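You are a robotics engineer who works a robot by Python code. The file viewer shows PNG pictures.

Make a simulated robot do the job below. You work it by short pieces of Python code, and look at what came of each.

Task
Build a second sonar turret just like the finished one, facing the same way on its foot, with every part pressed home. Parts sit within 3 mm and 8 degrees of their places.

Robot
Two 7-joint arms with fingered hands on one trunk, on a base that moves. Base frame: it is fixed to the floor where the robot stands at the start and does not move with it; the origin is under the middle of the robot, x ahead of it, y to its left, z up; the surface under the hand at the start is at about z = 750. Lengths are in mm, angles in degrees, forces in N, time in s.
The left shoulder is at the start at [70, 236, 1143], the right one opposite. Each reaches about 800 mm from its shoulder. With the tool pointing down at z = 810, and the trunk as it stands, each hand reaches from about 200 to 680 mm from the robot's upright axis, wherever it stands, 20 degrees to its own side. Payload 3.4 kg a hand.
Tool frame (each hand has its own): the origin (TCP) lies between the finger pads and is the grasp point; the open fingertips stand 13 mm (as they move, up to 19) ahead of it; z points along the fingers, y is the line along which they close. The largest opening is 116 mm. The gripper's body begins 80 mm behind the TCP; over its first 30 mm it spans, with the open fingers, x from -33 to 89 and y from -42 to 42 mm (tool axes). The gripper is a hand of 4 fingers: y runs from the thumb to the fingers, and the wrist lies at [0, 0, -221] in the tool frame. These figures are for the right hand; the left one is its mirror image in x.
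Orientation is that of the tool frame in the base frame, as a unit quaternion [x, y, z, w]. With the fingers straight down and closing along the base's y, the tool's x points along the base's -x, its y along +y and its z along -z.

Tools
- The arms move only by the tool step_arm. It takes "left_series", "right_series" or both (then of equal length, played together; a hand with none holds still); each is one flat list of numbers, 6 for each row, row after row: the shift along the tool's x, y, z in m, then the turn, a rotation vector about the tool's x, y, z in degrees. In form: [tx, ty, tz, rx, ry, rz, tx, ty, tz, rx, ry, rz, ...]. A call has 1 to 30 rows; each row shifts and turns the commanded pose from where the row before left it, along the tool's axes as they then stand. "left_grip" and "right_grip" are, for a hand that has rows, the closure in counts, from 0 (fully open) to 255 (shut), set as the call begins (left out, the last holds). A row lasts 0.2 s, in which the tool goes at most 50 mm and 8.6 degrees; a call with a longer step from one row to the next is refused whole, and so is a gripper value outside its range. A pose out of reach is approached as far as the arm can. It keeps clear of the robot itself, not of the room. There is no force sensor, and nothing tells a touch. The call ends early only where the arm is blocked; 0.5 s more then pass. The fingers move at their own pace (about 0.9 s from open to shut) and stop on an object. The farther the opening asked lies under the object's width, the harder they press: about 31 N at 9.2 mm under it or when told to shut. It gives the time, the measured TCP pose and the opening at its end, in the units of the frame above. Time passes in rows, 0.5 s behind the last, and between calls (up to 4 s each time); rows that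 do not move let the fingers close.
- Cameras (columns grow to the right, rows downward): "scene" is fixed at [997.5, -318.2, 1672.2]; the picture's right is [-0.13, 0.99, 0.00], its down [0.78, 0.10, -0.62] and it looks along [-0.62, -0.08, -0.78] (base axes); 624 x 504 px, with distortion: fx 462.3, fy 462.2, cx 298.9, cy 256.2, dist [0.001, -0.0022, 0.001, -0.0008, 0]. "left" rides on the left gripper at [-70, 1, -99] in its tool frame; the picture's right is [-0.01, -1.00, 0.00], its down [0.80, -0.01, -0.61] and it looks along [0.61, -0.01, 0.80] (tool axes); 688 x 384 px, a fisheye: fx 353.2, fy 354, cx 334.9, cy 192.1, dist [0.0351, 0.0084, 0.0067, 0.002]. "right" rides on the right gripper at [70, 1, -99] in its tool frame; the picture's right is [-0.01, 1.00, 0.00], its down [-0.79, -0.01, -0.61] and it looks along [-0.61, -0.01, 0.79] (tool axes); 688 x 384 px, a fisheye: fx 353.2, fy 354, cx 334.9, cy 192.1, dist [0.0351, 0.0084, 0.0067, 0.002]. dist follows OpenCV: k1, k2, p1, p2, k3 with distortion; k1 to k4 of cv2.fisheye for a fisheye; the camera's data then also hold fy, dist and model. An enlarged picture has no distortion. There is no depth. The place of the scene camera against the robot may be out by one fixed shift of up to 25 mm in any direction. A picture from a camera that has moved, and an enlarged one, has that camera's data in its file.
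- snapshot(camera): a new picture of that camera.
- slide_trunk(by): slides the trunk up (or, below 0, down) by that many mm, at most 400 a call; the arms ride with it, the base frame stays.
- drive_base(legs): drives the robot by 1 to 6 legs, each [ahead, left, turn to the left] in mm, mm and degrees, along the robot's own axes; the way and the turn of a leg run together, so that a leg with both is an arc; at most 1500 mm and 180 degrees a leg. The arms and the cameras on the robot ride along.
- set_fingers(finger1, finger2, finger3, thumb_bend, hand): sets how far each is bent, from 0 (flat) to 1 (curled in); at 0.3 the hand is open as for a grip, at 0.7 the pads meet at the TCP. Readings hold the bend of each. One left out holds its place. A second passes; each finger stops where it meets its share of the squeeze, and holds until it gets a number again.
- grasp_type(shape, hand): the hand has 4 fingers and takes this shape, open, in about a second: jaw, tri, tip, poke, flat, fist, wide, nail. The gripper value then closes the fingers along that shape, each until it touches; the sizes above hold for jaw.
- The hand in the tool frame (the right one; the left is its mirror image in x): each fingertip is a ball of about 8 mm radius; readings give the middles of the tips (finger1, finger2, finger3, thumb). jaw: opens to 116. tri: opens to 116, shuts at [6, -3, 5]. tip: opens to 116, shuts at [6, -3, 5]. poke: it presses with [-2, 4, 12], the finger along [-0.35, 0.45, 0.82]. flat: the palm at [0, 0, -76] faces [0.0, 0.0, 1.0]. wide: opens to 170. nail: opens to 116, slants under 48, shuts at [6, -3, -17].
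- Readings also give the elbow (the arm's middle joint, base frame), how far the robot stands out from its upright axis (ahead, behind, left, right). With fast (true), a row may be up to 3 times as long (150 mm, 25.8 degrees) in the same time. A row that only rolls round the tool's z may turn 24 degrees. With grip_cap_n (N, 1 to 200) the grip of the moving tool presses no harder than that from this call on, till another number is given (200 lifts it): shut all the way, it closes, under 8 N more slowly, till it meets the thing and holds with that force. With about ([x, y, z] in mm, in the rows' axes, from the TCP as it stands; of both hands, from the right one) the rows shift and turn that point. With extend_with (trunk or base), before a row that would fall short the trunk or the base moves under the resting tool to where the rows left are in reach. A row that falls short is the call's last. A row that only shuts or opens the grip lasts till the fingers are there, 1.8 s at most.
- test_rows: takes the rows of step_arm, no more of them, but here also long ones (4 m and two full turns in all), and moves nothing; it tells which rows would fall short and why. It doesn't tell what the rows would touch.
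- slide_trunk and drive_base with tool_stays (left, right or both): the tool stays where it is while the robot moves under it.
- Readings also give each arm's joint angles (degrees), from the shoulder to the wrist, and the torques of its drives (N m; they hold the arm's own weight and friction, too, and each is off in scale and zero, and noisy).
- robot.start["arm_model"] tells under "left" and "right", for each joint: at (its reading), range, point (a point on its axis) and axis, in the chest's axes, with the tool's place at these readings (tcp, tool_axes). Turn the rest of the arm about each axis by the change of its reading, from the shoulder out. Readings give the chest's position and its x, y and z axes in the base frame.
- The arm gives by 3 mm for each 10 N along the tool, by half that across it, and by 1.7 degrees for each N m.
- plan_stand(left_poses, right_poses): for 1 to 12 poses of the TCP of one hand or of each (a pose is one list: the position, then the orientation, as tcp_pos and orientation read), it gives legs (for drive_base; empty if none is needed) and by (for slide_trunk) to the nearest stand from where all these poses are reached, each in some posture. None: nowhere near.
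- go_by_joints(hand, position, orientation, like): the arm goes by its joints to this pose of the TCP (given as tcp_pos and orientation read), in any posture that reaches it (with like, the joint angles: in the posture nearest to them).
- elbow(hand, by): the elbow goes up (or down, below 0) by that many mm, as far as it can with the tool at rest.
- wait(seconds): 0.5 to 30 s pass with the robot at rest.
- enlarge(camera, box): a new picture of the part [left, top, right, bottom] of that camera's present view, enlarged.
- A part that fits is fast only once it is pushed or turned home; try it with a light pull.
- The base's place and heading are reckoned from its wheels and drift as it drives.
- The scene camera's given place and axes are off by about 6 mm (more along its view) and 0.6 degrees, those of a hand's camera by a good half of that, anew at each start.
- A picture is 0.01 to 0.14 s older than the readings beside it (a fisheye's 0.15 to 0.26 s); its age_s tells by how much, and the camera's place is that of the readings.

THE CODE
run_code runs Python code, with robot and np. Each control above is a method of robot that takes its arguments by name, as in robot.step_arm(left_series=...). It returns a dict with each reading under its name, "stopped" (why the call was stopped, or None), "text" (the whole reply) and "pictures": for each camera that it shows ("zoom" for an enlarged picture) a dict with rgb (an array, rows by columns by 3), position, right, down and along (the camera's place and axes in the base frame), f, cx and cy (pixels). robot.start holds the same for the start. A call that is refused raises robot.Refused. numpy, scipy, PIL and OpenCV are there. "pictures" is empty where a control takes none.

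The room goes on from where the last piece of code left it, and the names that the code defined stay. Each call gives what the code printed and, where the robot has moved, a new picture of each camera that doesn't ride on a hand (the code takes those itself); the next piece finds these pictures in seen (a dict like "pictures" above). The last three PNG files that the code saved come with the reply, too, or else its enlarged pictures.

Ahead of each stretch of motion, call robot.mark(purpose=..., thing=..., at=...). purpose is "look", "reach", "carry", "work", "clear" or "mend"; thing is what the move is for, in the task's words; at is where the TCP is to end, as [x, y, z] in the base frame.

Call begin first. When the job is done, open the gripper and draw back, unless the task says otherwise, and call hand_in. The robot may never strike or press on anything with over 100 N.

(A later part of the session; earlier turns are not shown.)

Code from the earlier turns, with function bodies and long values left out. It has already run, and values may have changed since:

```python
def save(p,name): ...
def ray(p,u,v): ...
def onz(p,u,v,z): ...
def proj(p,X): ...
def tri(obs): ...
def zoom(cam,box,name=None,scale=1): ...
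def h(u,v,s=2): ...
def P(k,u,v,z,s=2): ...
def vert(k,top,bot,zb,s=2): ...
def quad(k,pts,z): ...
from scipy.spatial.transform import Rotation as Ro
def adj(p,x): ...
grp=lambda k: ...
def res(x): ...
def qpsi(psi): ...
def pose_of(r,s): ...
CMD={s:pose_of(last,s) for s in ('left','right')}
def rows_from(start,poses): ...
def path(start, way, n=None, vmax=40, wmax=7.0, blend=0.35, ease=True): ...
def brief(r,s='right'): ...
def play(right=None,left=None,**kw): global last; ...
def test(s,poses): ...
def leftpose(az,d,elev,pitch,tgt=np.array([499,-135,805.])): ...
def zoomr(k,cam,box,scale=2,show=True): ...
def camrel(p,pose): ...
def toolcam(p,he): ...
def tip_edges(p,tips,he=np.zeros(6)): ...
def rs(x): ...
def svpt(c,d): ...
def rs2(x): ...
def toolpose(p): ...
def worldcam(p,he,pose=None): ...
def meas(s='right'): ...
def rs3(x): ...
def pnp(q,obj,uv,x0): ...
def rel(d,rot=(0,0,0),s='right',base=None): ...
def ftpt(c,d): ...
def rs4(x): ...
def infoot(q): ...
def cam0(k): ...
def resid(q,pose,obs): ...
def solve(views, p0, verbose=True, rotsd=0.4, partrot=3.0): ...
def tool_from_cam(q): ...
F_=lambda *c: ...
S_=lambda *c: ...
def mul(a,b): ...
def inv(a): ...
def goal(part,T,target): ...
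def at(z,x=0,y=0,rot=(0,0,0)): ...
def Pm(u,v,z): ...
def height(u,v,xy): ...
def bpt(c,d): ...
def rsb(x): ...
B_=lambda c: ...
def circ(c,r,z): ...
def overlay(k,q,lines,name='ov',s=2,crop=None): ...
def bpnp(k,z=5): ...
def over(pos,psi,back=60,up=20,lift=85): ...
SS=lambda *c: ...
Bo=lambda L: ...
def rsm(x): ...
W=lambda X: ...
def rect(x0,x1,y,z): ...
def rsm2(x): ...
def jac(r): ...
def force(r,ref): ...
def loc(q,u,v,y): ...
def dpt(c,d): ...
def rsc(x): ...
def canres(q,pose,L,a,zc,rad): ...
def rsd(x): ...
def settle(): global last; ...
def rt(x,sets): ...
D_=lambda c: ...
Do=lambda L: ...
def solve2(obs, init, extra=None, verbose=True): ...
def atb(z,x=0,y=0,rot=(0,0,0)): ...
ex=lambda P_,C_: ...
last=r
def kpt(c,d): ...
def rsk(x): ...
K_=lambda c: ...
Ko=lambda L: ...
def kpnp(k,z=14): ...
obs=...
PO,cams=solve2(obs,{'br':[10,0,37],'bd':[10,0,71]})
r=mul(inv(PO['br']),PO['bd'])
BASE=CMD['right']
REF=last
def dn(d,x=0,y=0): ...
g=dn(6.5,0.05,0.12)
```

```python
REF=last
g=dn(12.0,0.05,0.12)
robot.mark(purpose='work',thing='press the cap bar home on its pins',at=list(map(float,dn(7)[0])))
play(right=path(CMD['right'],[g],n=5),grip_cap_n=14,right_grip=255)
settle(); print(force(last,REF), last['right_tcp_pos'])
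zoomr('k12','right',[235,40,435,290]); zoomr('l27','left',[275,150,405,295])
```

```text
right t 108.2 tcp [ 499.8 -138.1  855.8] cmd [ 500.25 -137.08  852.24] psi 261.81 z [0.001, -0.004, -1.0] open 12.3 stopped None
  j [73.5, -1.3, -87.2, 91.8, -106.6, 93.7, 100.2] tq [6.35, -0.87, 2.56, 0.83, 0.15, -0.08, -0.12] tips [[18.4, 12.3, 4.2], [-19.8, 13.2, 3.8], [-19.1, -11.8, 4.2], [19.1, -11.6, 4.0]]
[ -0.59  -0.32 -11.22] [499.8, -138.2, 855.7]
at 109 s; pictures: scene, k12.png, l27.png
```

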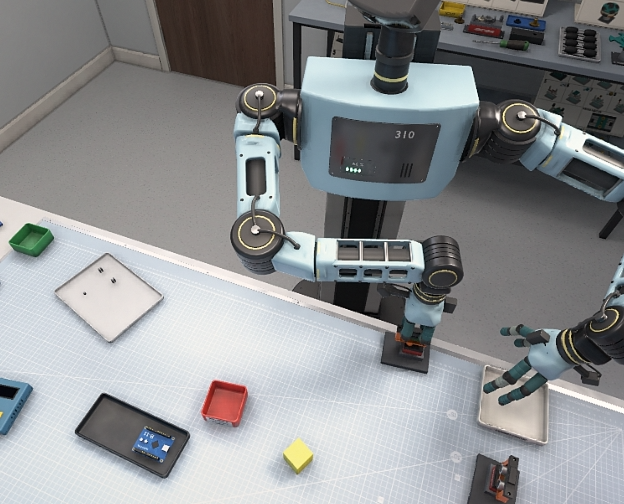

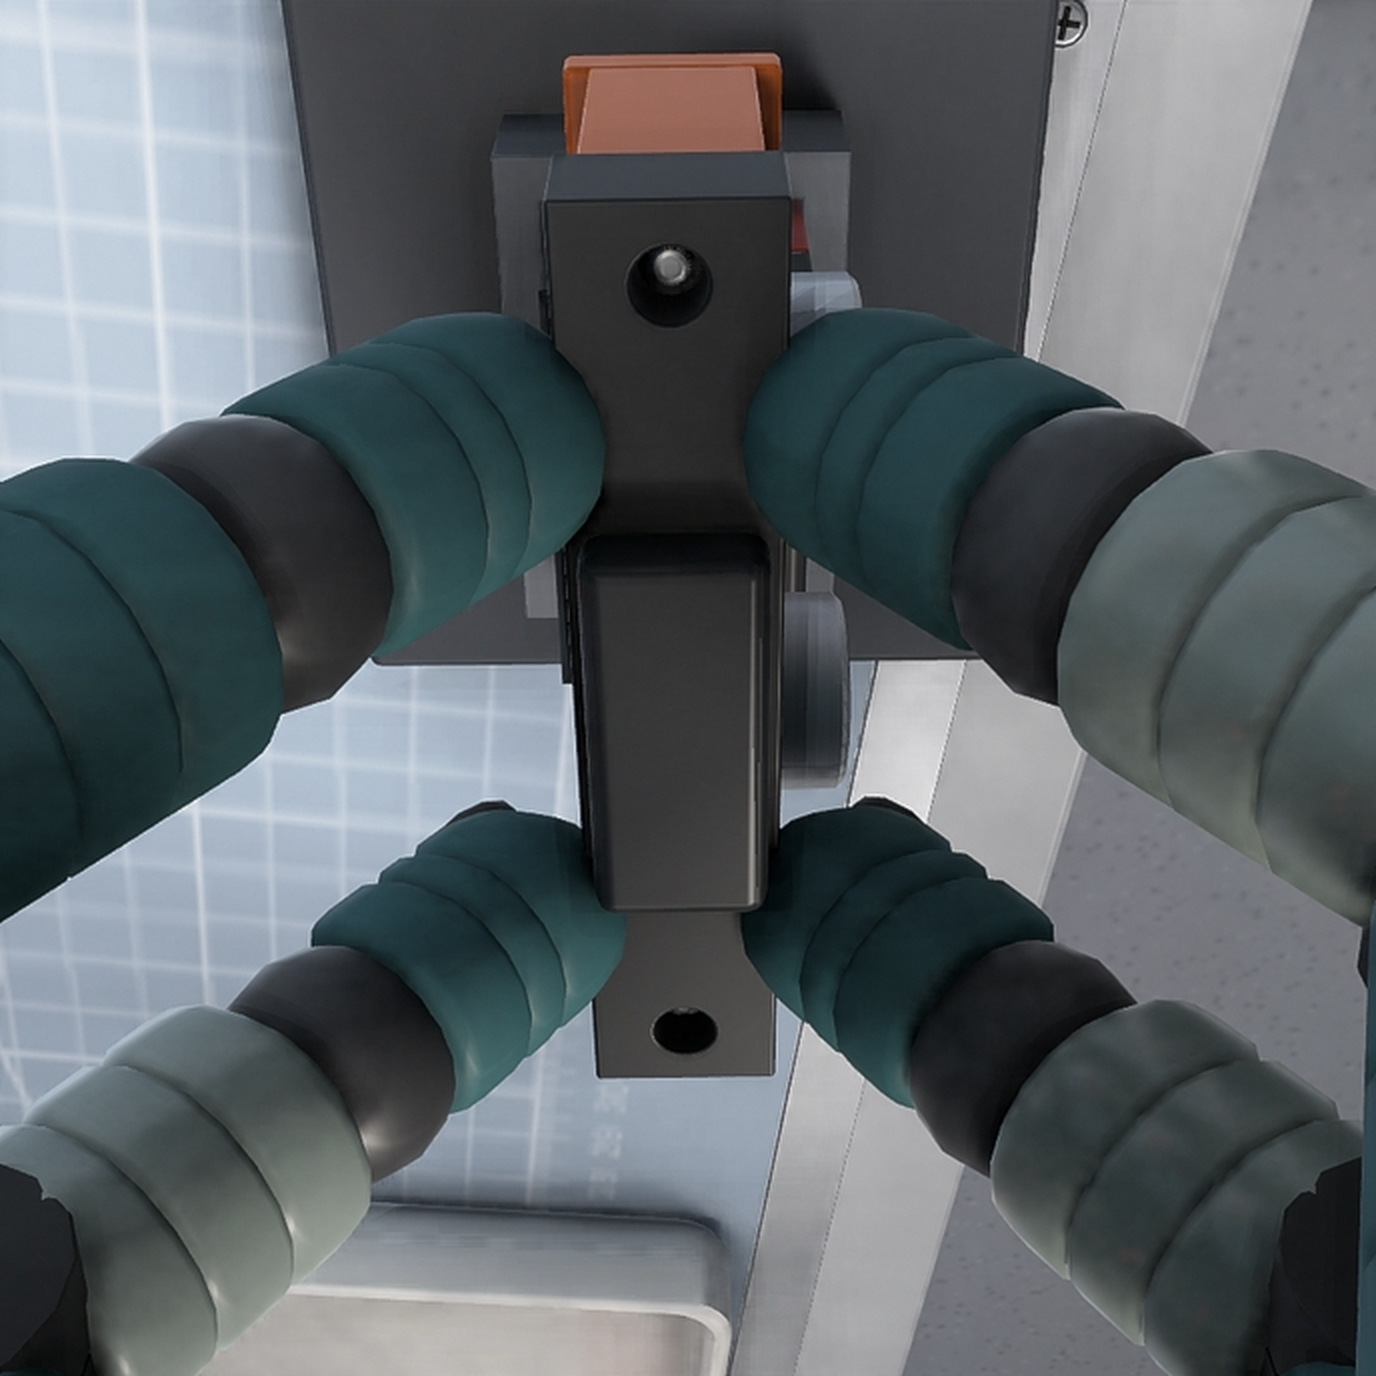

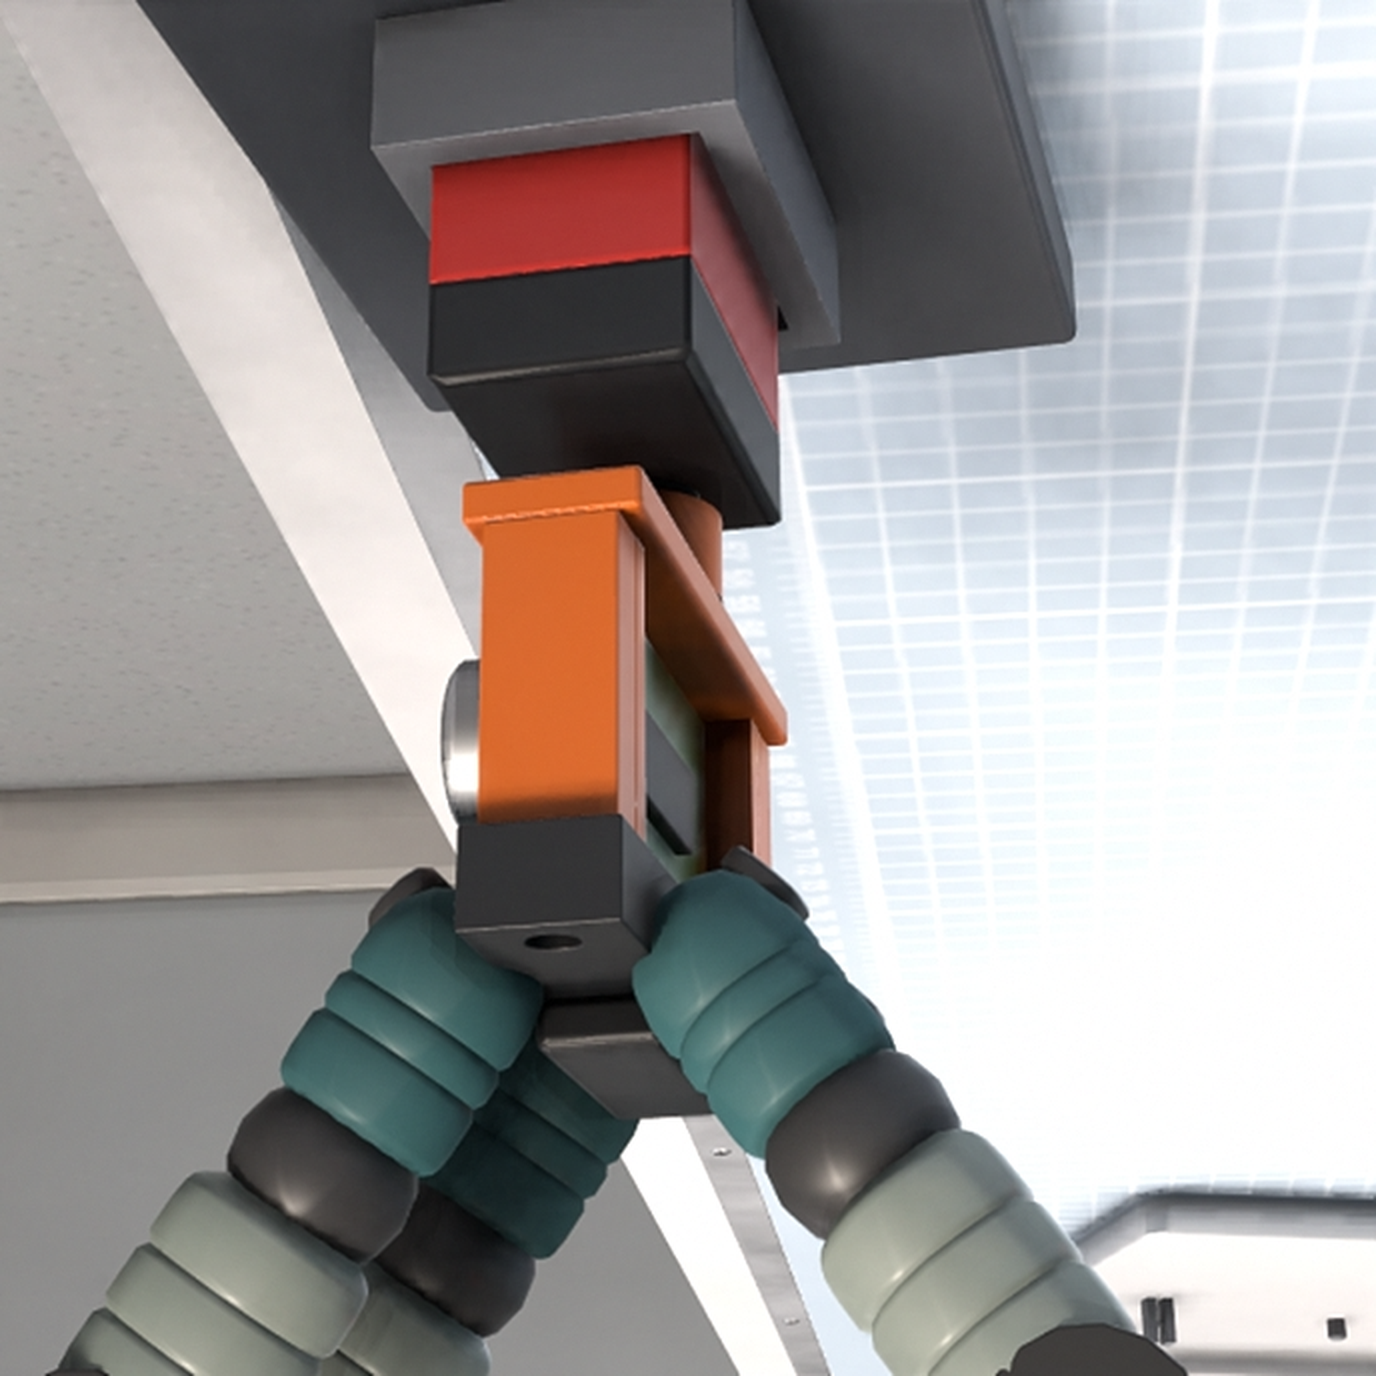

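```python
obs=[('k12','r',None,[(F_('o',1,1),490,157),(F_('o',1,-1),850,152),(F_('ob',1,1),501,115),(F_('ob',1,-1),841,111),(F_('o',-1,1),527,618)]),
('k12','r','br',Bo([('xo w 0',589,68),('xo -w 0',756,66)])),
('k12','r','bd',Ko([('L W H',545,202),('L -W H',791,197),('-L W H',597,1078),('-L -W H',775,1076),('L W 0',552,156),('L -W 0',785,151),('xh 0 H',669,285),('-xh 0 H',685,1031)])),
('l27','l',None,[(F_('o',-1,-1),371,147),(F_('o',-1,1),736,99),(F_('o',1,1),840,342),(F_('i',-1,-1),430,166),(F_('i',-1,1),700,133),(F_('ob',-1,-1),375,19)]),
('l27','l','br',Bo([('-xo -w 0',485,524),('-xo w 0',618,511),('xi w 0',751,718)])),
('l27','l','bd',Ko([('-L -W 0',458,826),('-L W 0',622,813),('-L -W H',456,930),('-L W H',622,918),('-xh 0 H',553,941)]))]
PO,cams=solve2(obs,{'br':[10,0,37],'bd':[10,0,64]})
r=mul(inv(PO['br']),PO['bd']); print(r[0], r[1].as_rotvec(degrees=True))
zoomr('l28','left',[300,215,370,265]); zoomr('k13','right',[305,45,365,105])
```

```text
br [10.06 -0.76 36.52  0.26  0.13 -0.16] sd [0.23 0.14 0.15 0.73 0.27 0.14]
bd [ 9.86 -0.9  63.74  0.37  0.62  0.04] sd [0.29 0.22 0.34 0.31 0.38 0.13]
 cam [[ 1.43  1.5  -1.67  0.24 -0.24  0.1 ]
 [ 3.01  0.37 -3.09  0.06  0.52  0.31]]
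 res [ 0.3 -0.  -0.3  0.   0.8  0.  -0.5 -0.3 -0.2  0.4  0.7 -0.  -0.8 -0.  -0.8 -0.6  0.5 -0.1  0.1  0.2 -0.   0.  -0.  -0.2 -0.2  0.4  0.3  0.5  0.
 -0.3  0.   0.7 -0.2  0.9  0.1  0.1  0.3 -0.4 -0.4 -1.2  0.1 -0.2 -0.3  0.   0.3 -0.1 -0.1  0.1 -0.6  0.2  0.2  0.3 -0.7 -0.1  0.3  0.   0.7 -0.6]
[-0.27 -0.01 27.22] [0.11 0.48 0.2 ]
at 109 s; pictures: l28.png, k13.png
```

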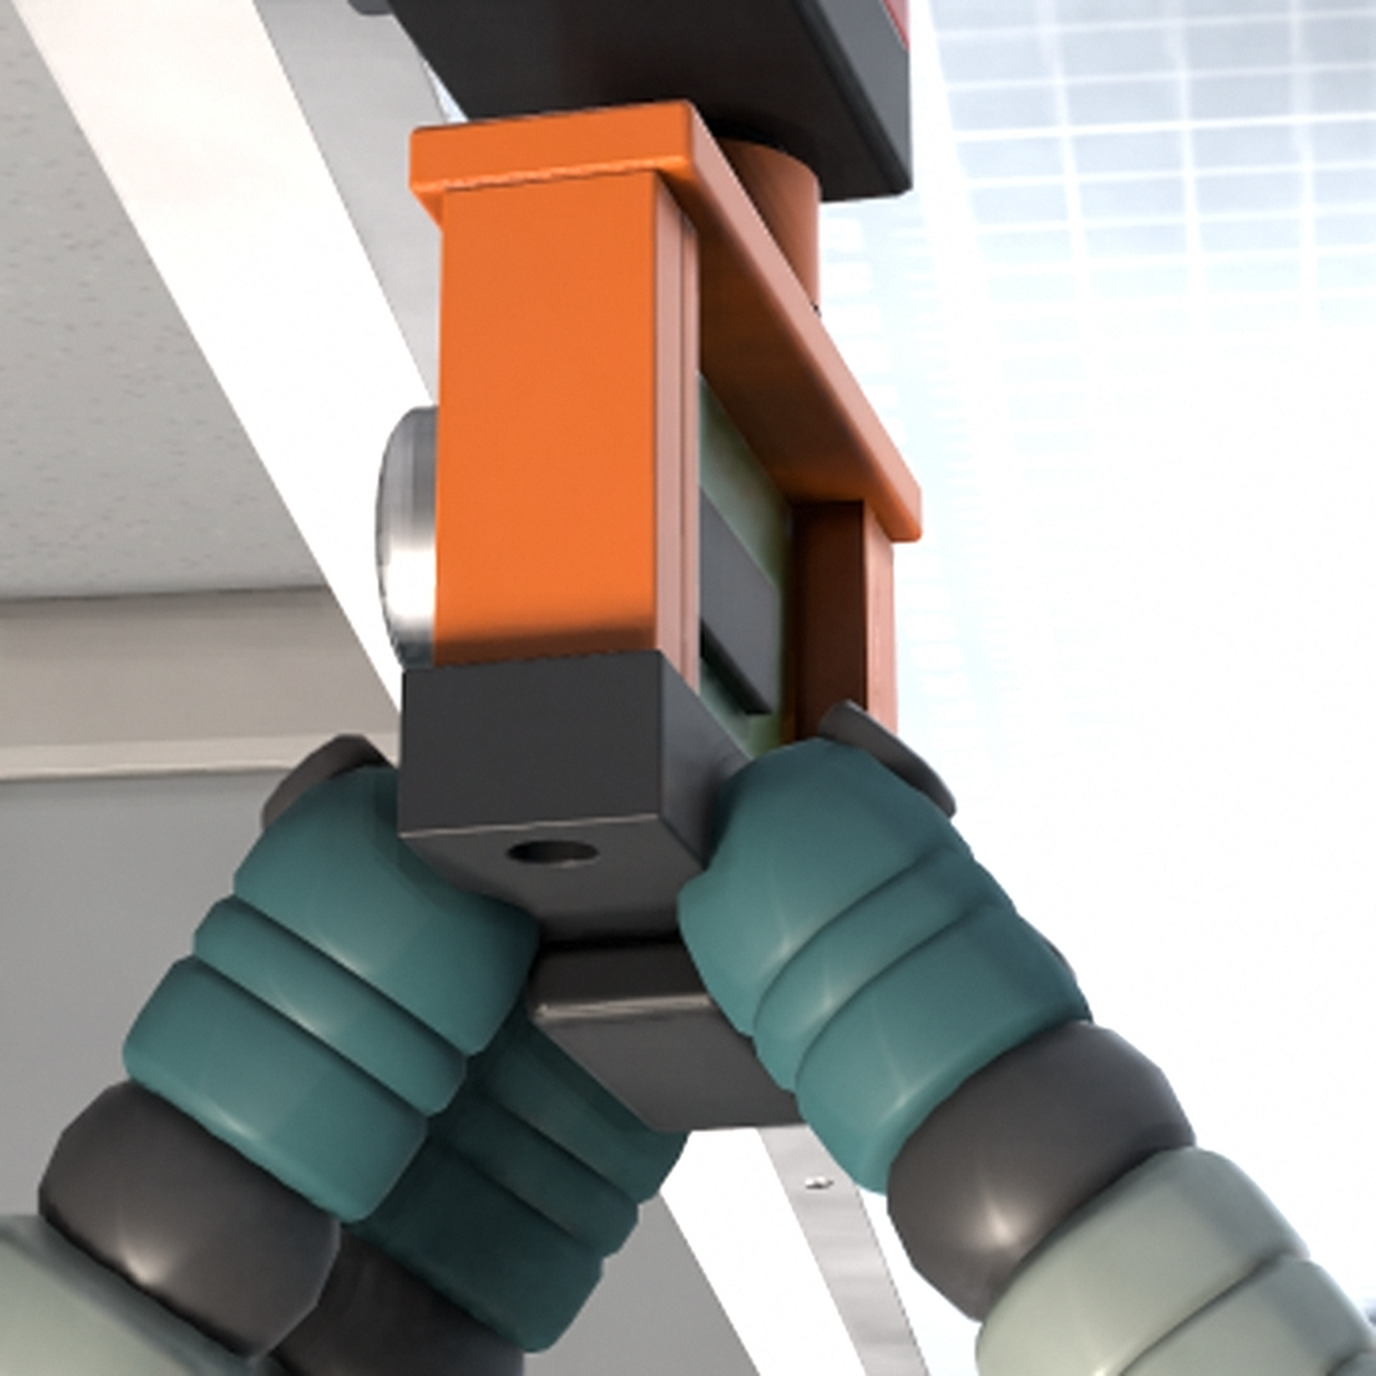

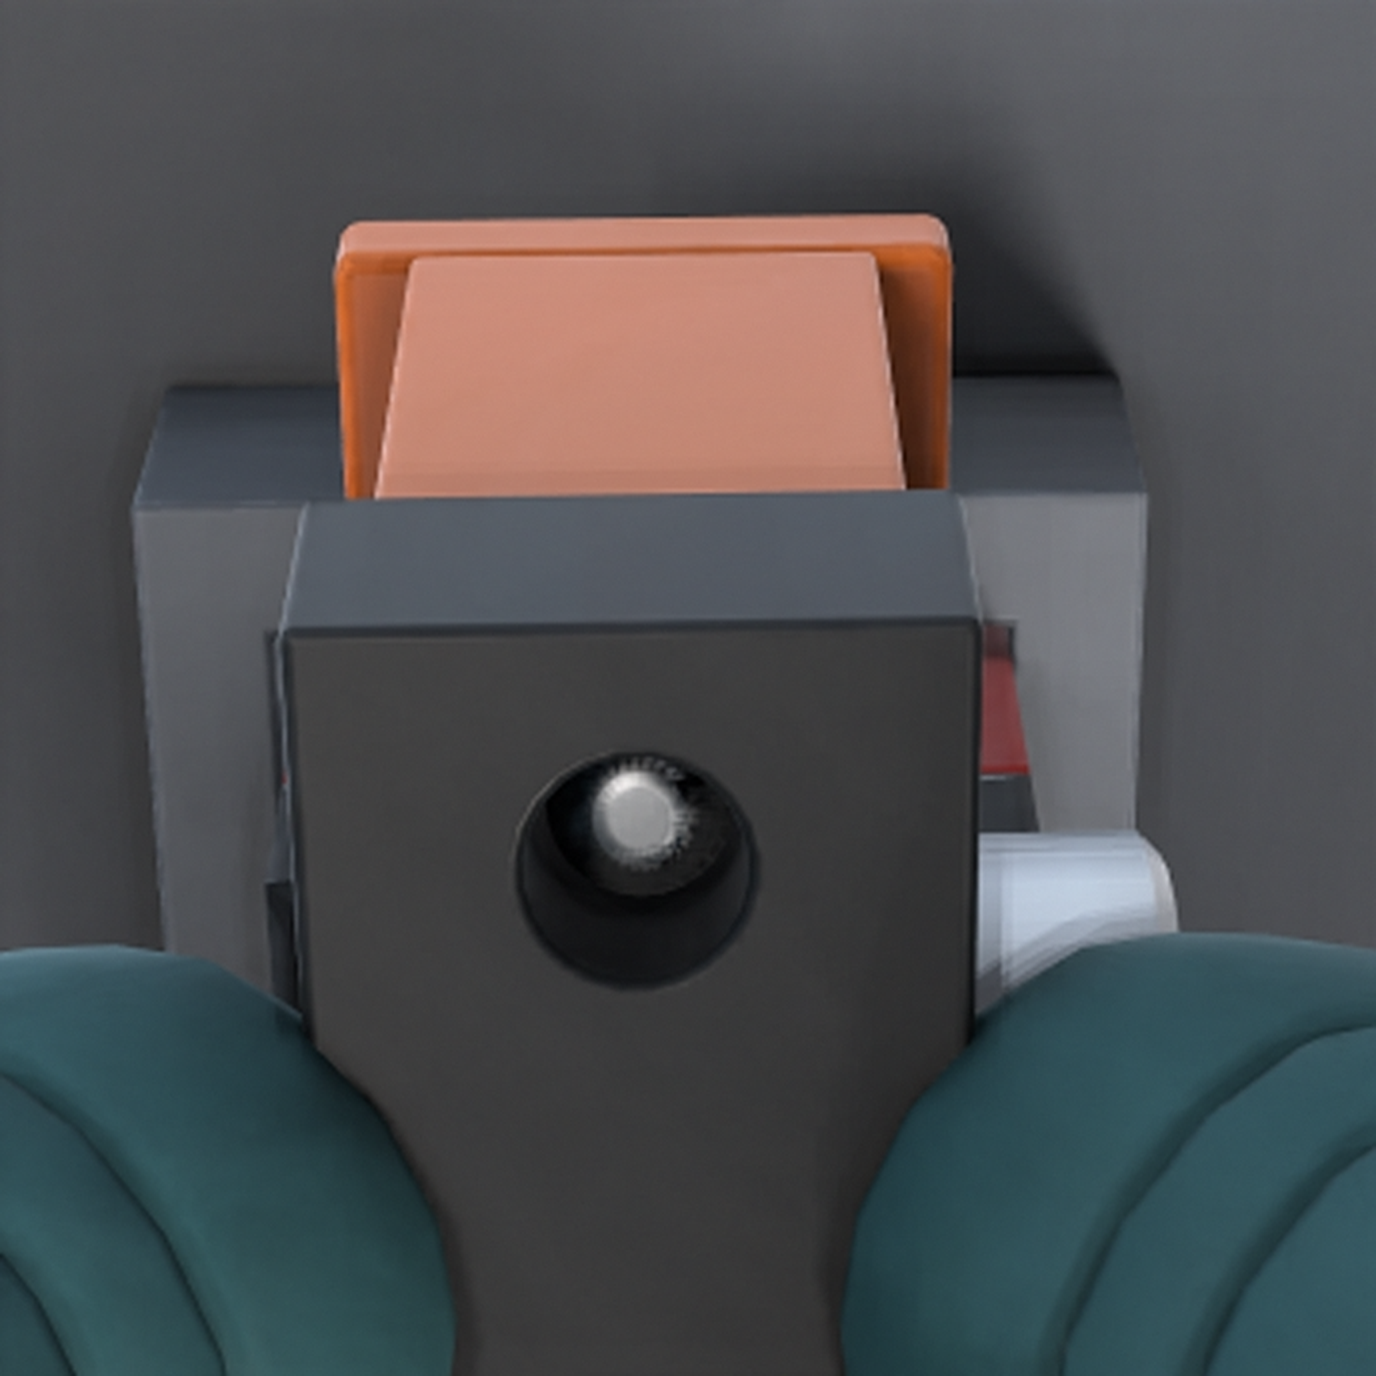

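```python
g=dn(20.5,0.05,0.05)
play(right=path(CMD['right'],[g],n=6),grip_cap_n=30,right_grip=255)
settle(); print(force(last,REF), last['right_tcp_pos'])
zoomr('k14','right',[235,40,435,290]); zoomr('l29','left',[275,150,405,295])
```

```text
right t 110.0 tcp [ 499.3 -138.4  854. ] cmd [ 500.14 -137.06  843.74] psi 261.81 z [0.004, -0.002, -1.0] open 13.0 stopped None
  j [73.4, -1.4, -87.4, 91.5, -106.8, 93.3, 100.0] tq [1.18, -0.29, -2.62, -0.59, 0.37, -0.52, -0.1] tips [[18.8, 12.4, 3.2], [-18.8, 11.9, 1.9], [-19.3, -10.8, 2.8], [19.3, -11.2, 3.3]]
[ -2.66  -1.37 -28.73] [499.4, -138.4, 854.0]
at 111 s; pictures: scene, k14.png, l29.png
```

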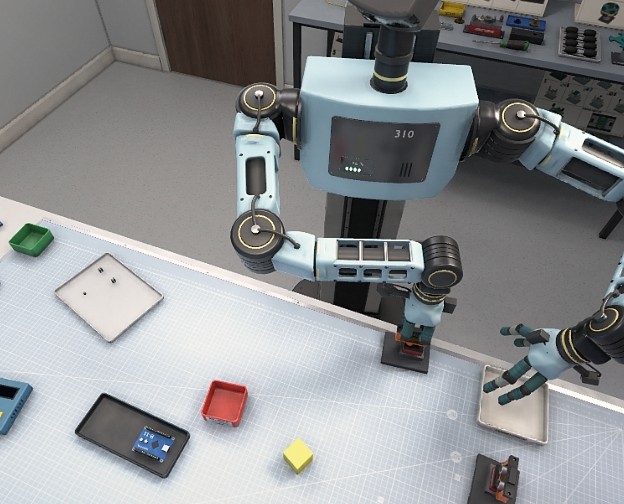

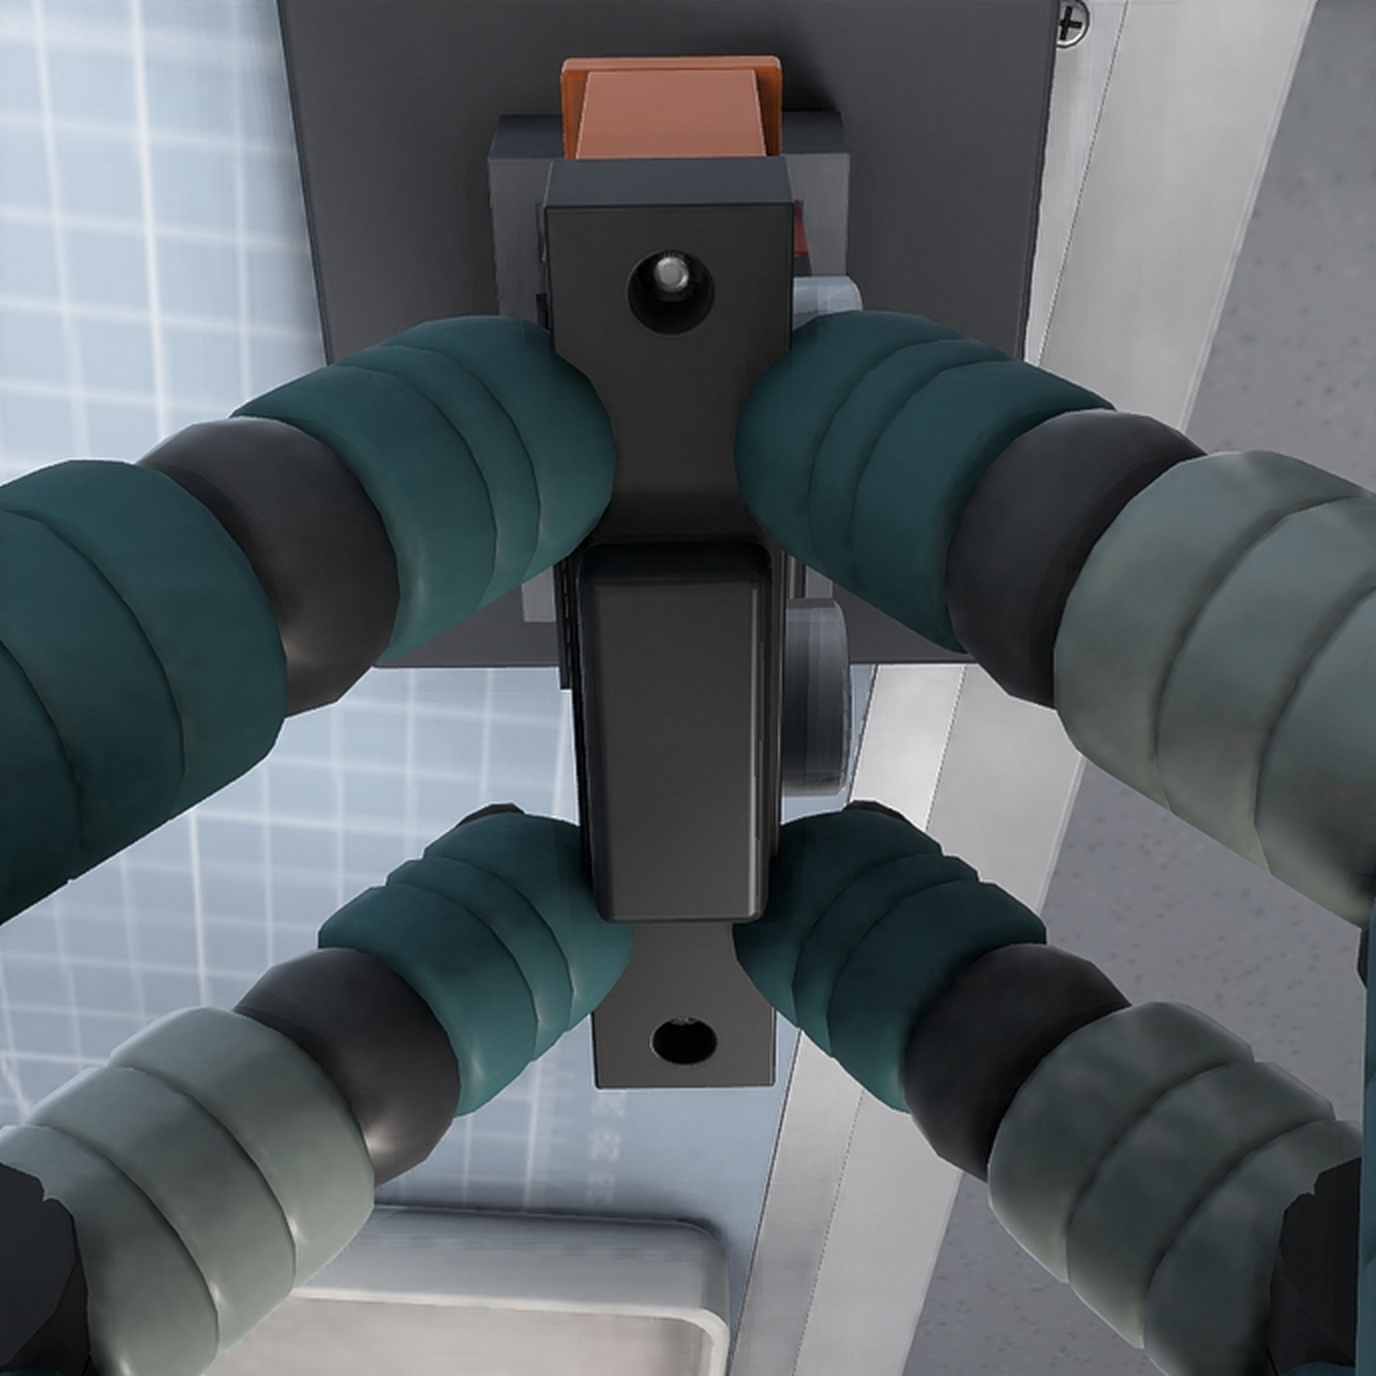

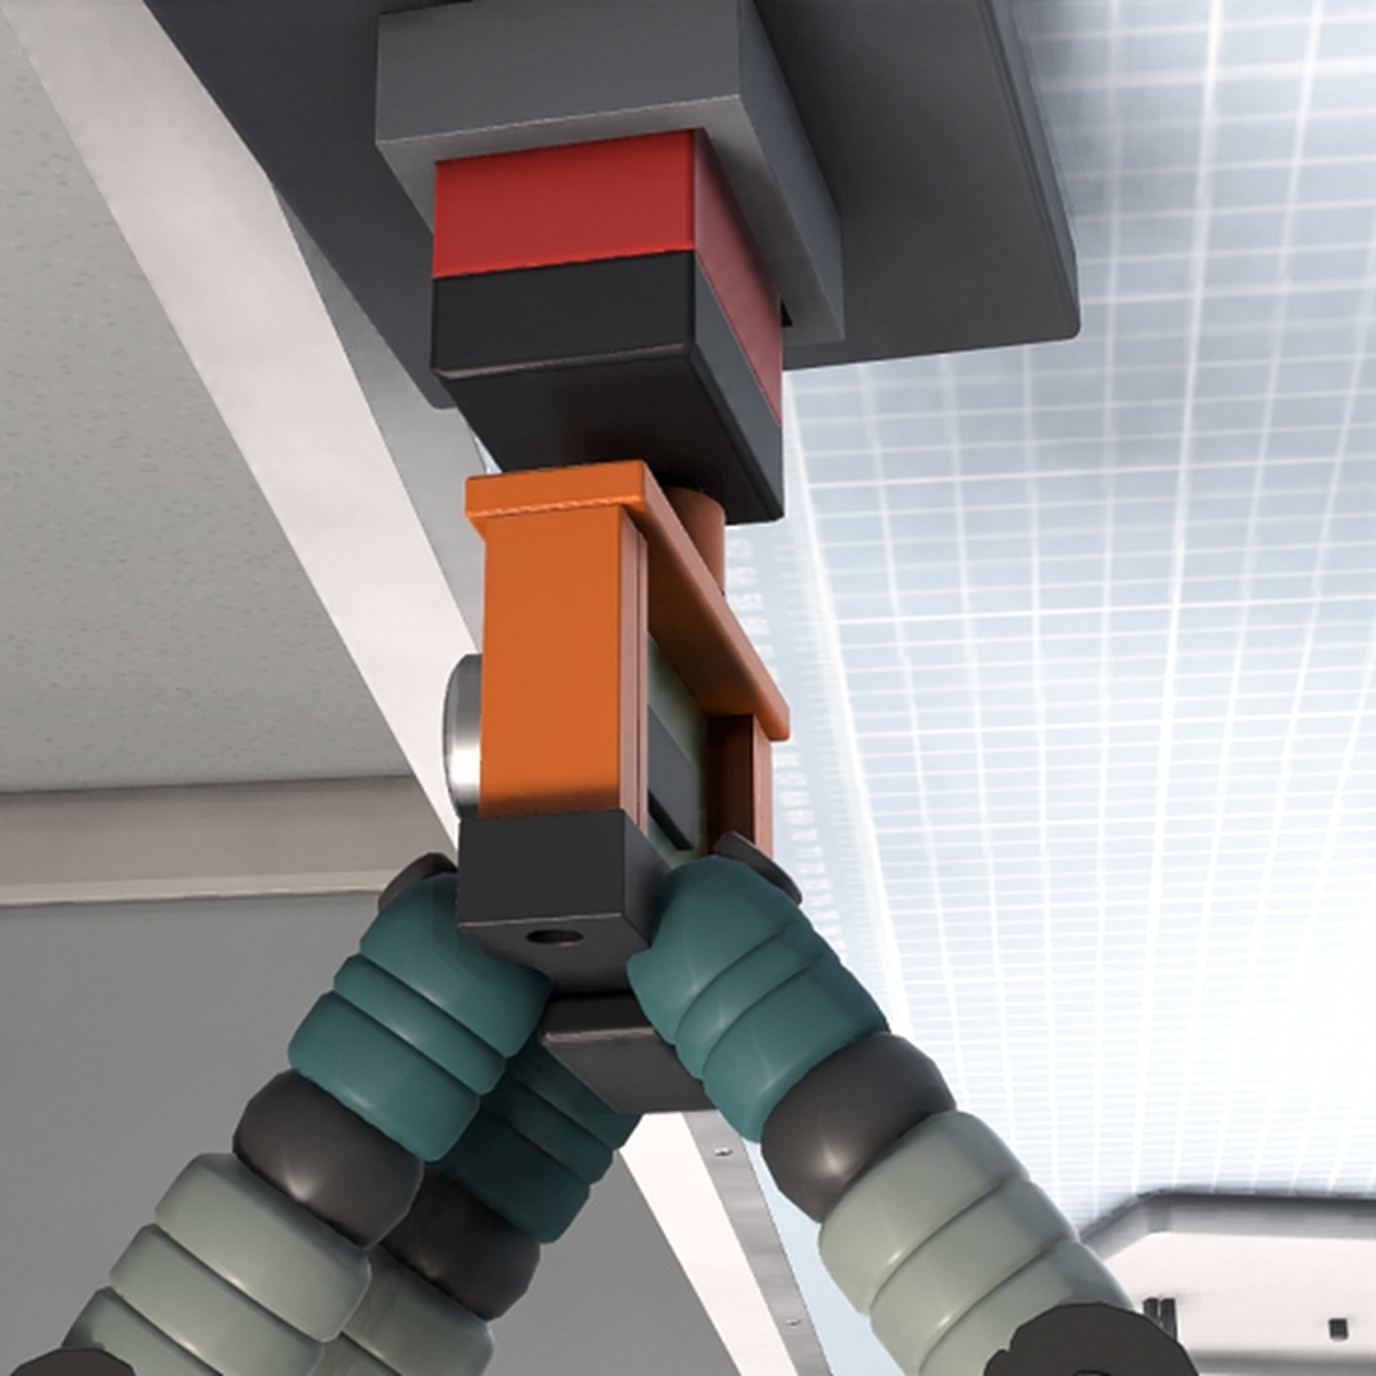

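```python
g=dn(4.3,0.05,0.12)
robot.mark(purpose='work',thing='try the cap bar with a light pull',at=list(map(float,g[0])))
play(right=path(CMD['right'],[g],n=7),grip_cap_n=8,right_grip=255)
settle(); print(force(last,REF), last['right_tcp_pos'])
zoomr('k15','right',[235,40,435,290]); zoomr('l30','left',[275,150,405,295])
```

```text
right t 112.3 tcp [ 500.7 -137.5  857.5] cmd [ 500.28 -137.08  859.94] psi 261.81 z [-0.0, -0.006, -1.0] open 12.5 stopped None
  j [73.9, -1.3, -87.0, 91.9, -106.2, 94.1, 100.3] tq [10.18, -2.16, 6.17, 1.68, 0.06, 0.08, -0.09] tips [[18.2, 13.3, 4.0], [-18.6, 13.0, 4.4], [-18.4, -12.1, 4.7], [19.1, -12.4, 3.9]]
[-0.32  0.2   1.72] [500.3, -139.3, 857.9]
at 113 s; pictures: scene, k15.png, l30.png
```

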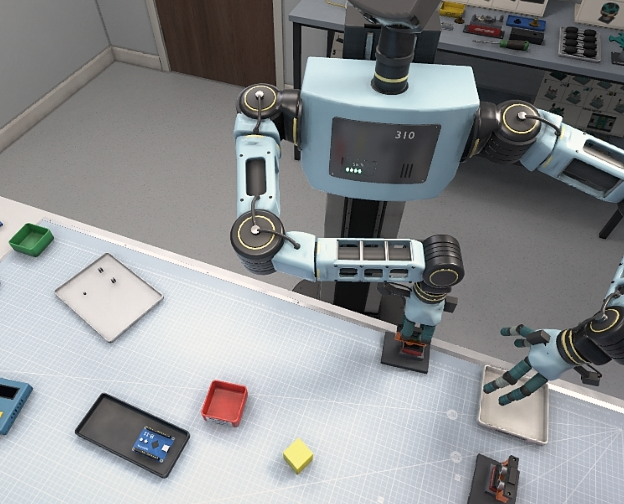

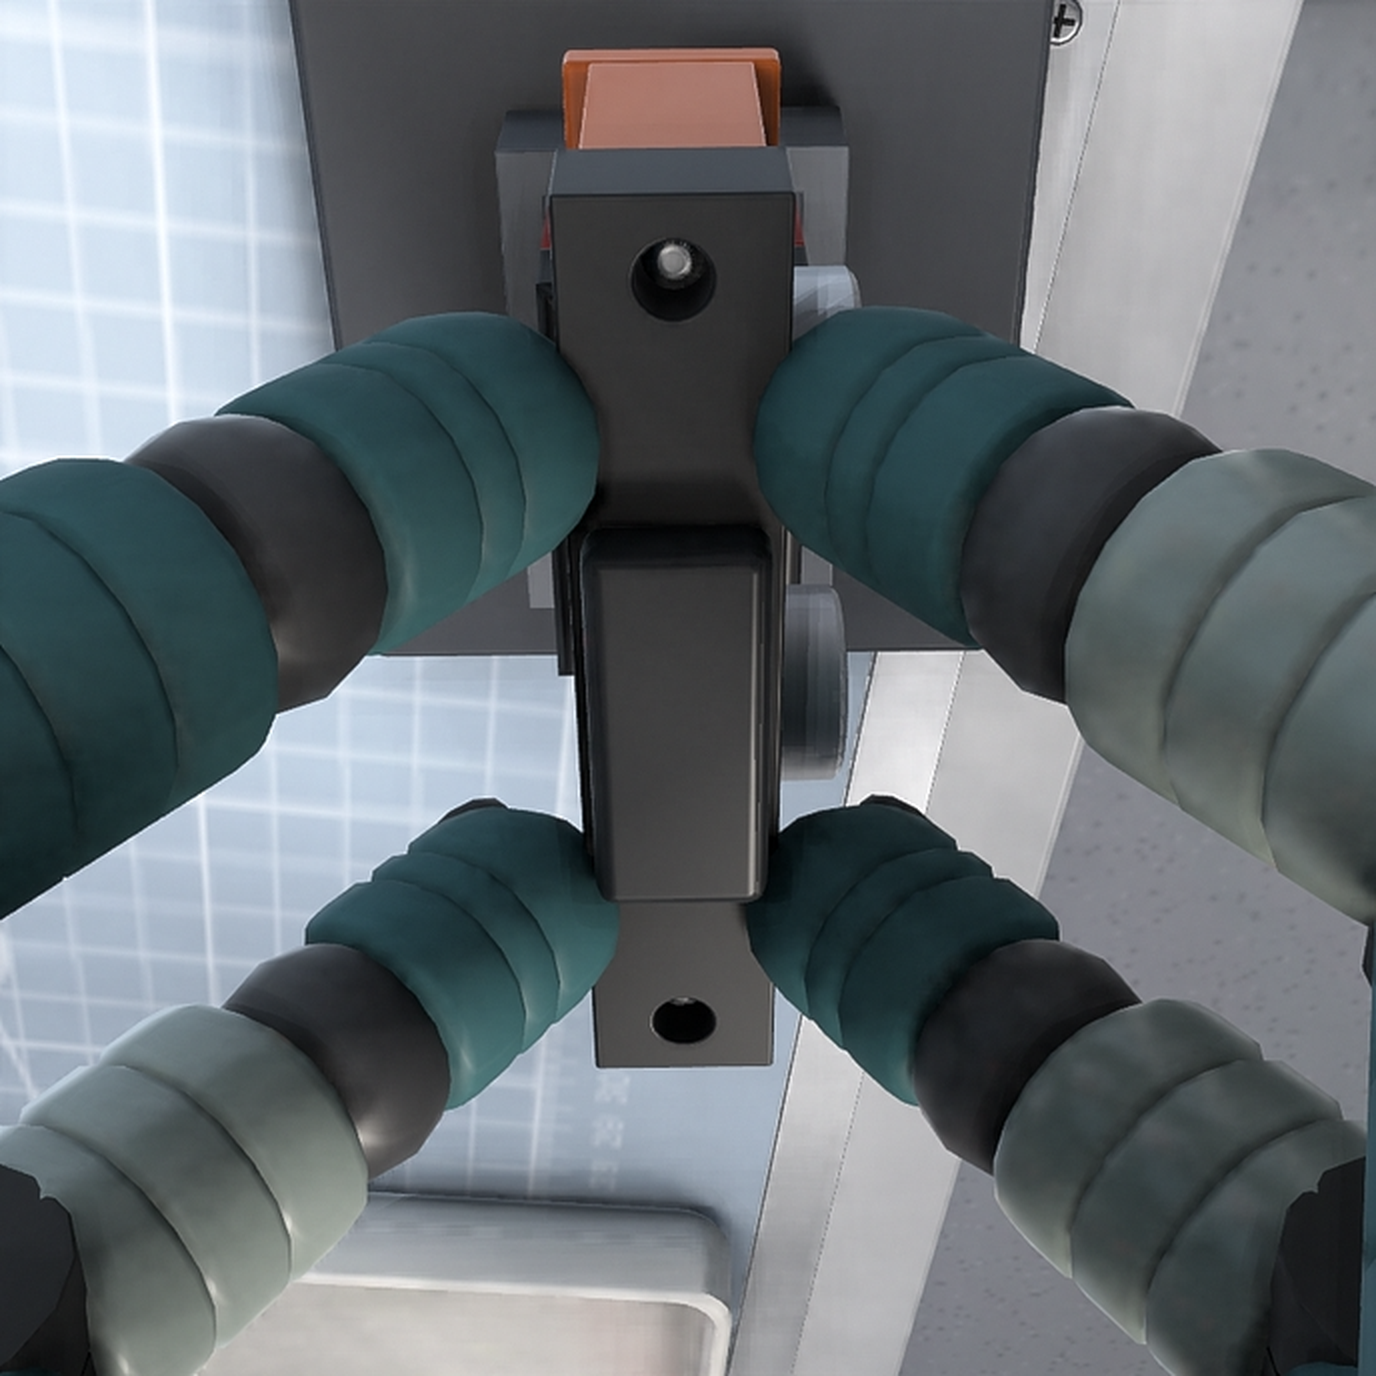

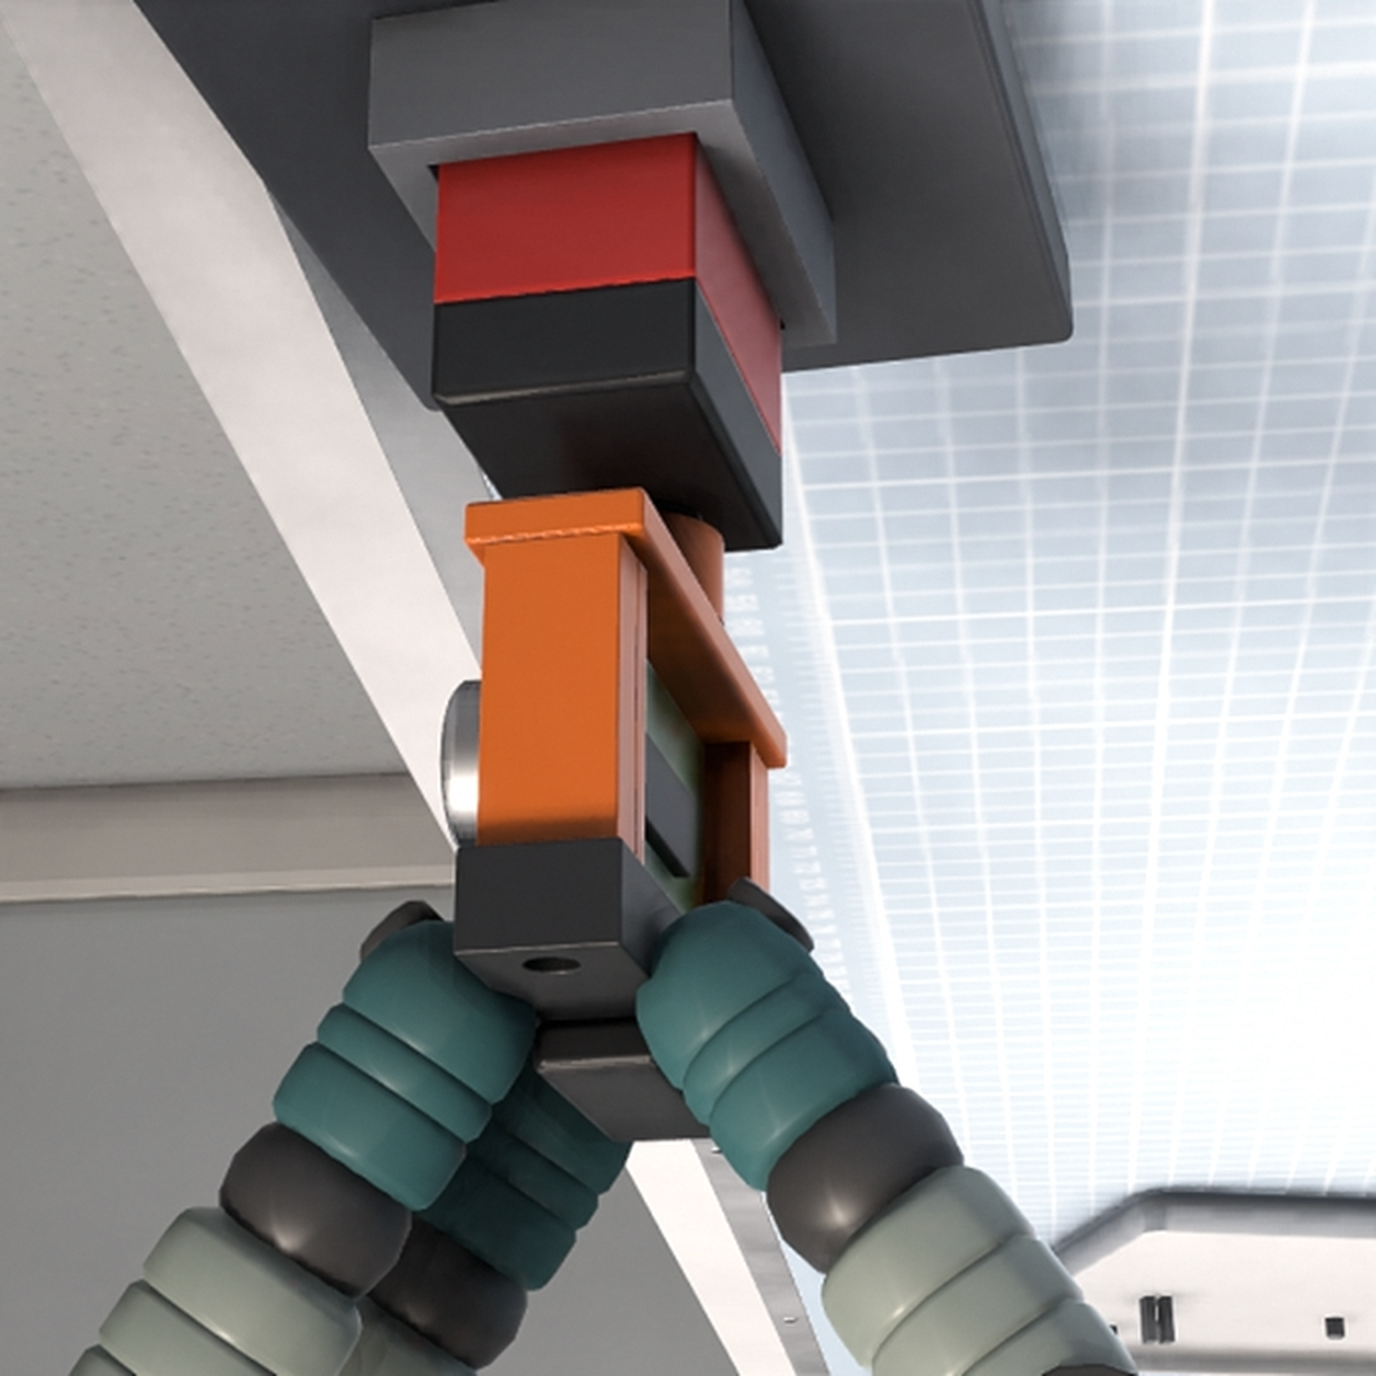

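```python
robot.mark(purpose='work',thing='press the turret home in its foot',at=list(map(float,dn(8)[0])))
play(right=path(CMD['right'],[dn(11.0,0.05,0.12)],n=4),grip_cap_n=14,right_grip=255)
play(right=path(CMD['right'],[dn(24.0,0.3,0.25)],n=6),grip_cap_n=31,right_grip=255)
settle(); print(force(last,REF), last['right_tcp_pos'])
zoomr('k16','right',[235,40,435,290]); zoomr('l31','left',[275,150,405,295])
```

```text
right t 113.9 tcp [ 499.9 -139.4  855. ] cmd [ 500.25 -137.08  853.24] psi 261.81 z [-0.0, -0.003, -1.0] open 12.3 stopped None
  j [73.6, -1.3, -87.3, 91.9, -106.5, 93.7, 100.3] tq [7.3, -2.16, 3.66, 1.15, 0.18, -0.34, -0.1] tips [[18.4, 11.9, 4.5], [-18.6, 13.0, 4.4], [-18.4, -12.1, 4.7], [19.4, -12.2, 2.9]]
right t 115.4 tcp [ 499.4 -139.9  852.7] cmd [ 500.29 -137.34  840.24] psi 261.81 z [0.006, -0.0, -1.0] open 13.3 stopped None
  j [73.4, -1.4, -87.5, 91.3, -106.9, 93.1, 99.9] tq [-0.37, 0.48, -4.67, -1.23, 0.41, -0.93, -0.08] tips [[17.9, 12.0, 3.0], [-18.9, 11.6, 3.9], [-18.5, -10.5, 2.7], [18.4, -11.3, 3.2]]
[ -5.05  -1.49 -37.33] [499.4, -139.8, 852.7]
at 116 s; pictures: scene, k16.png, l31.png
```

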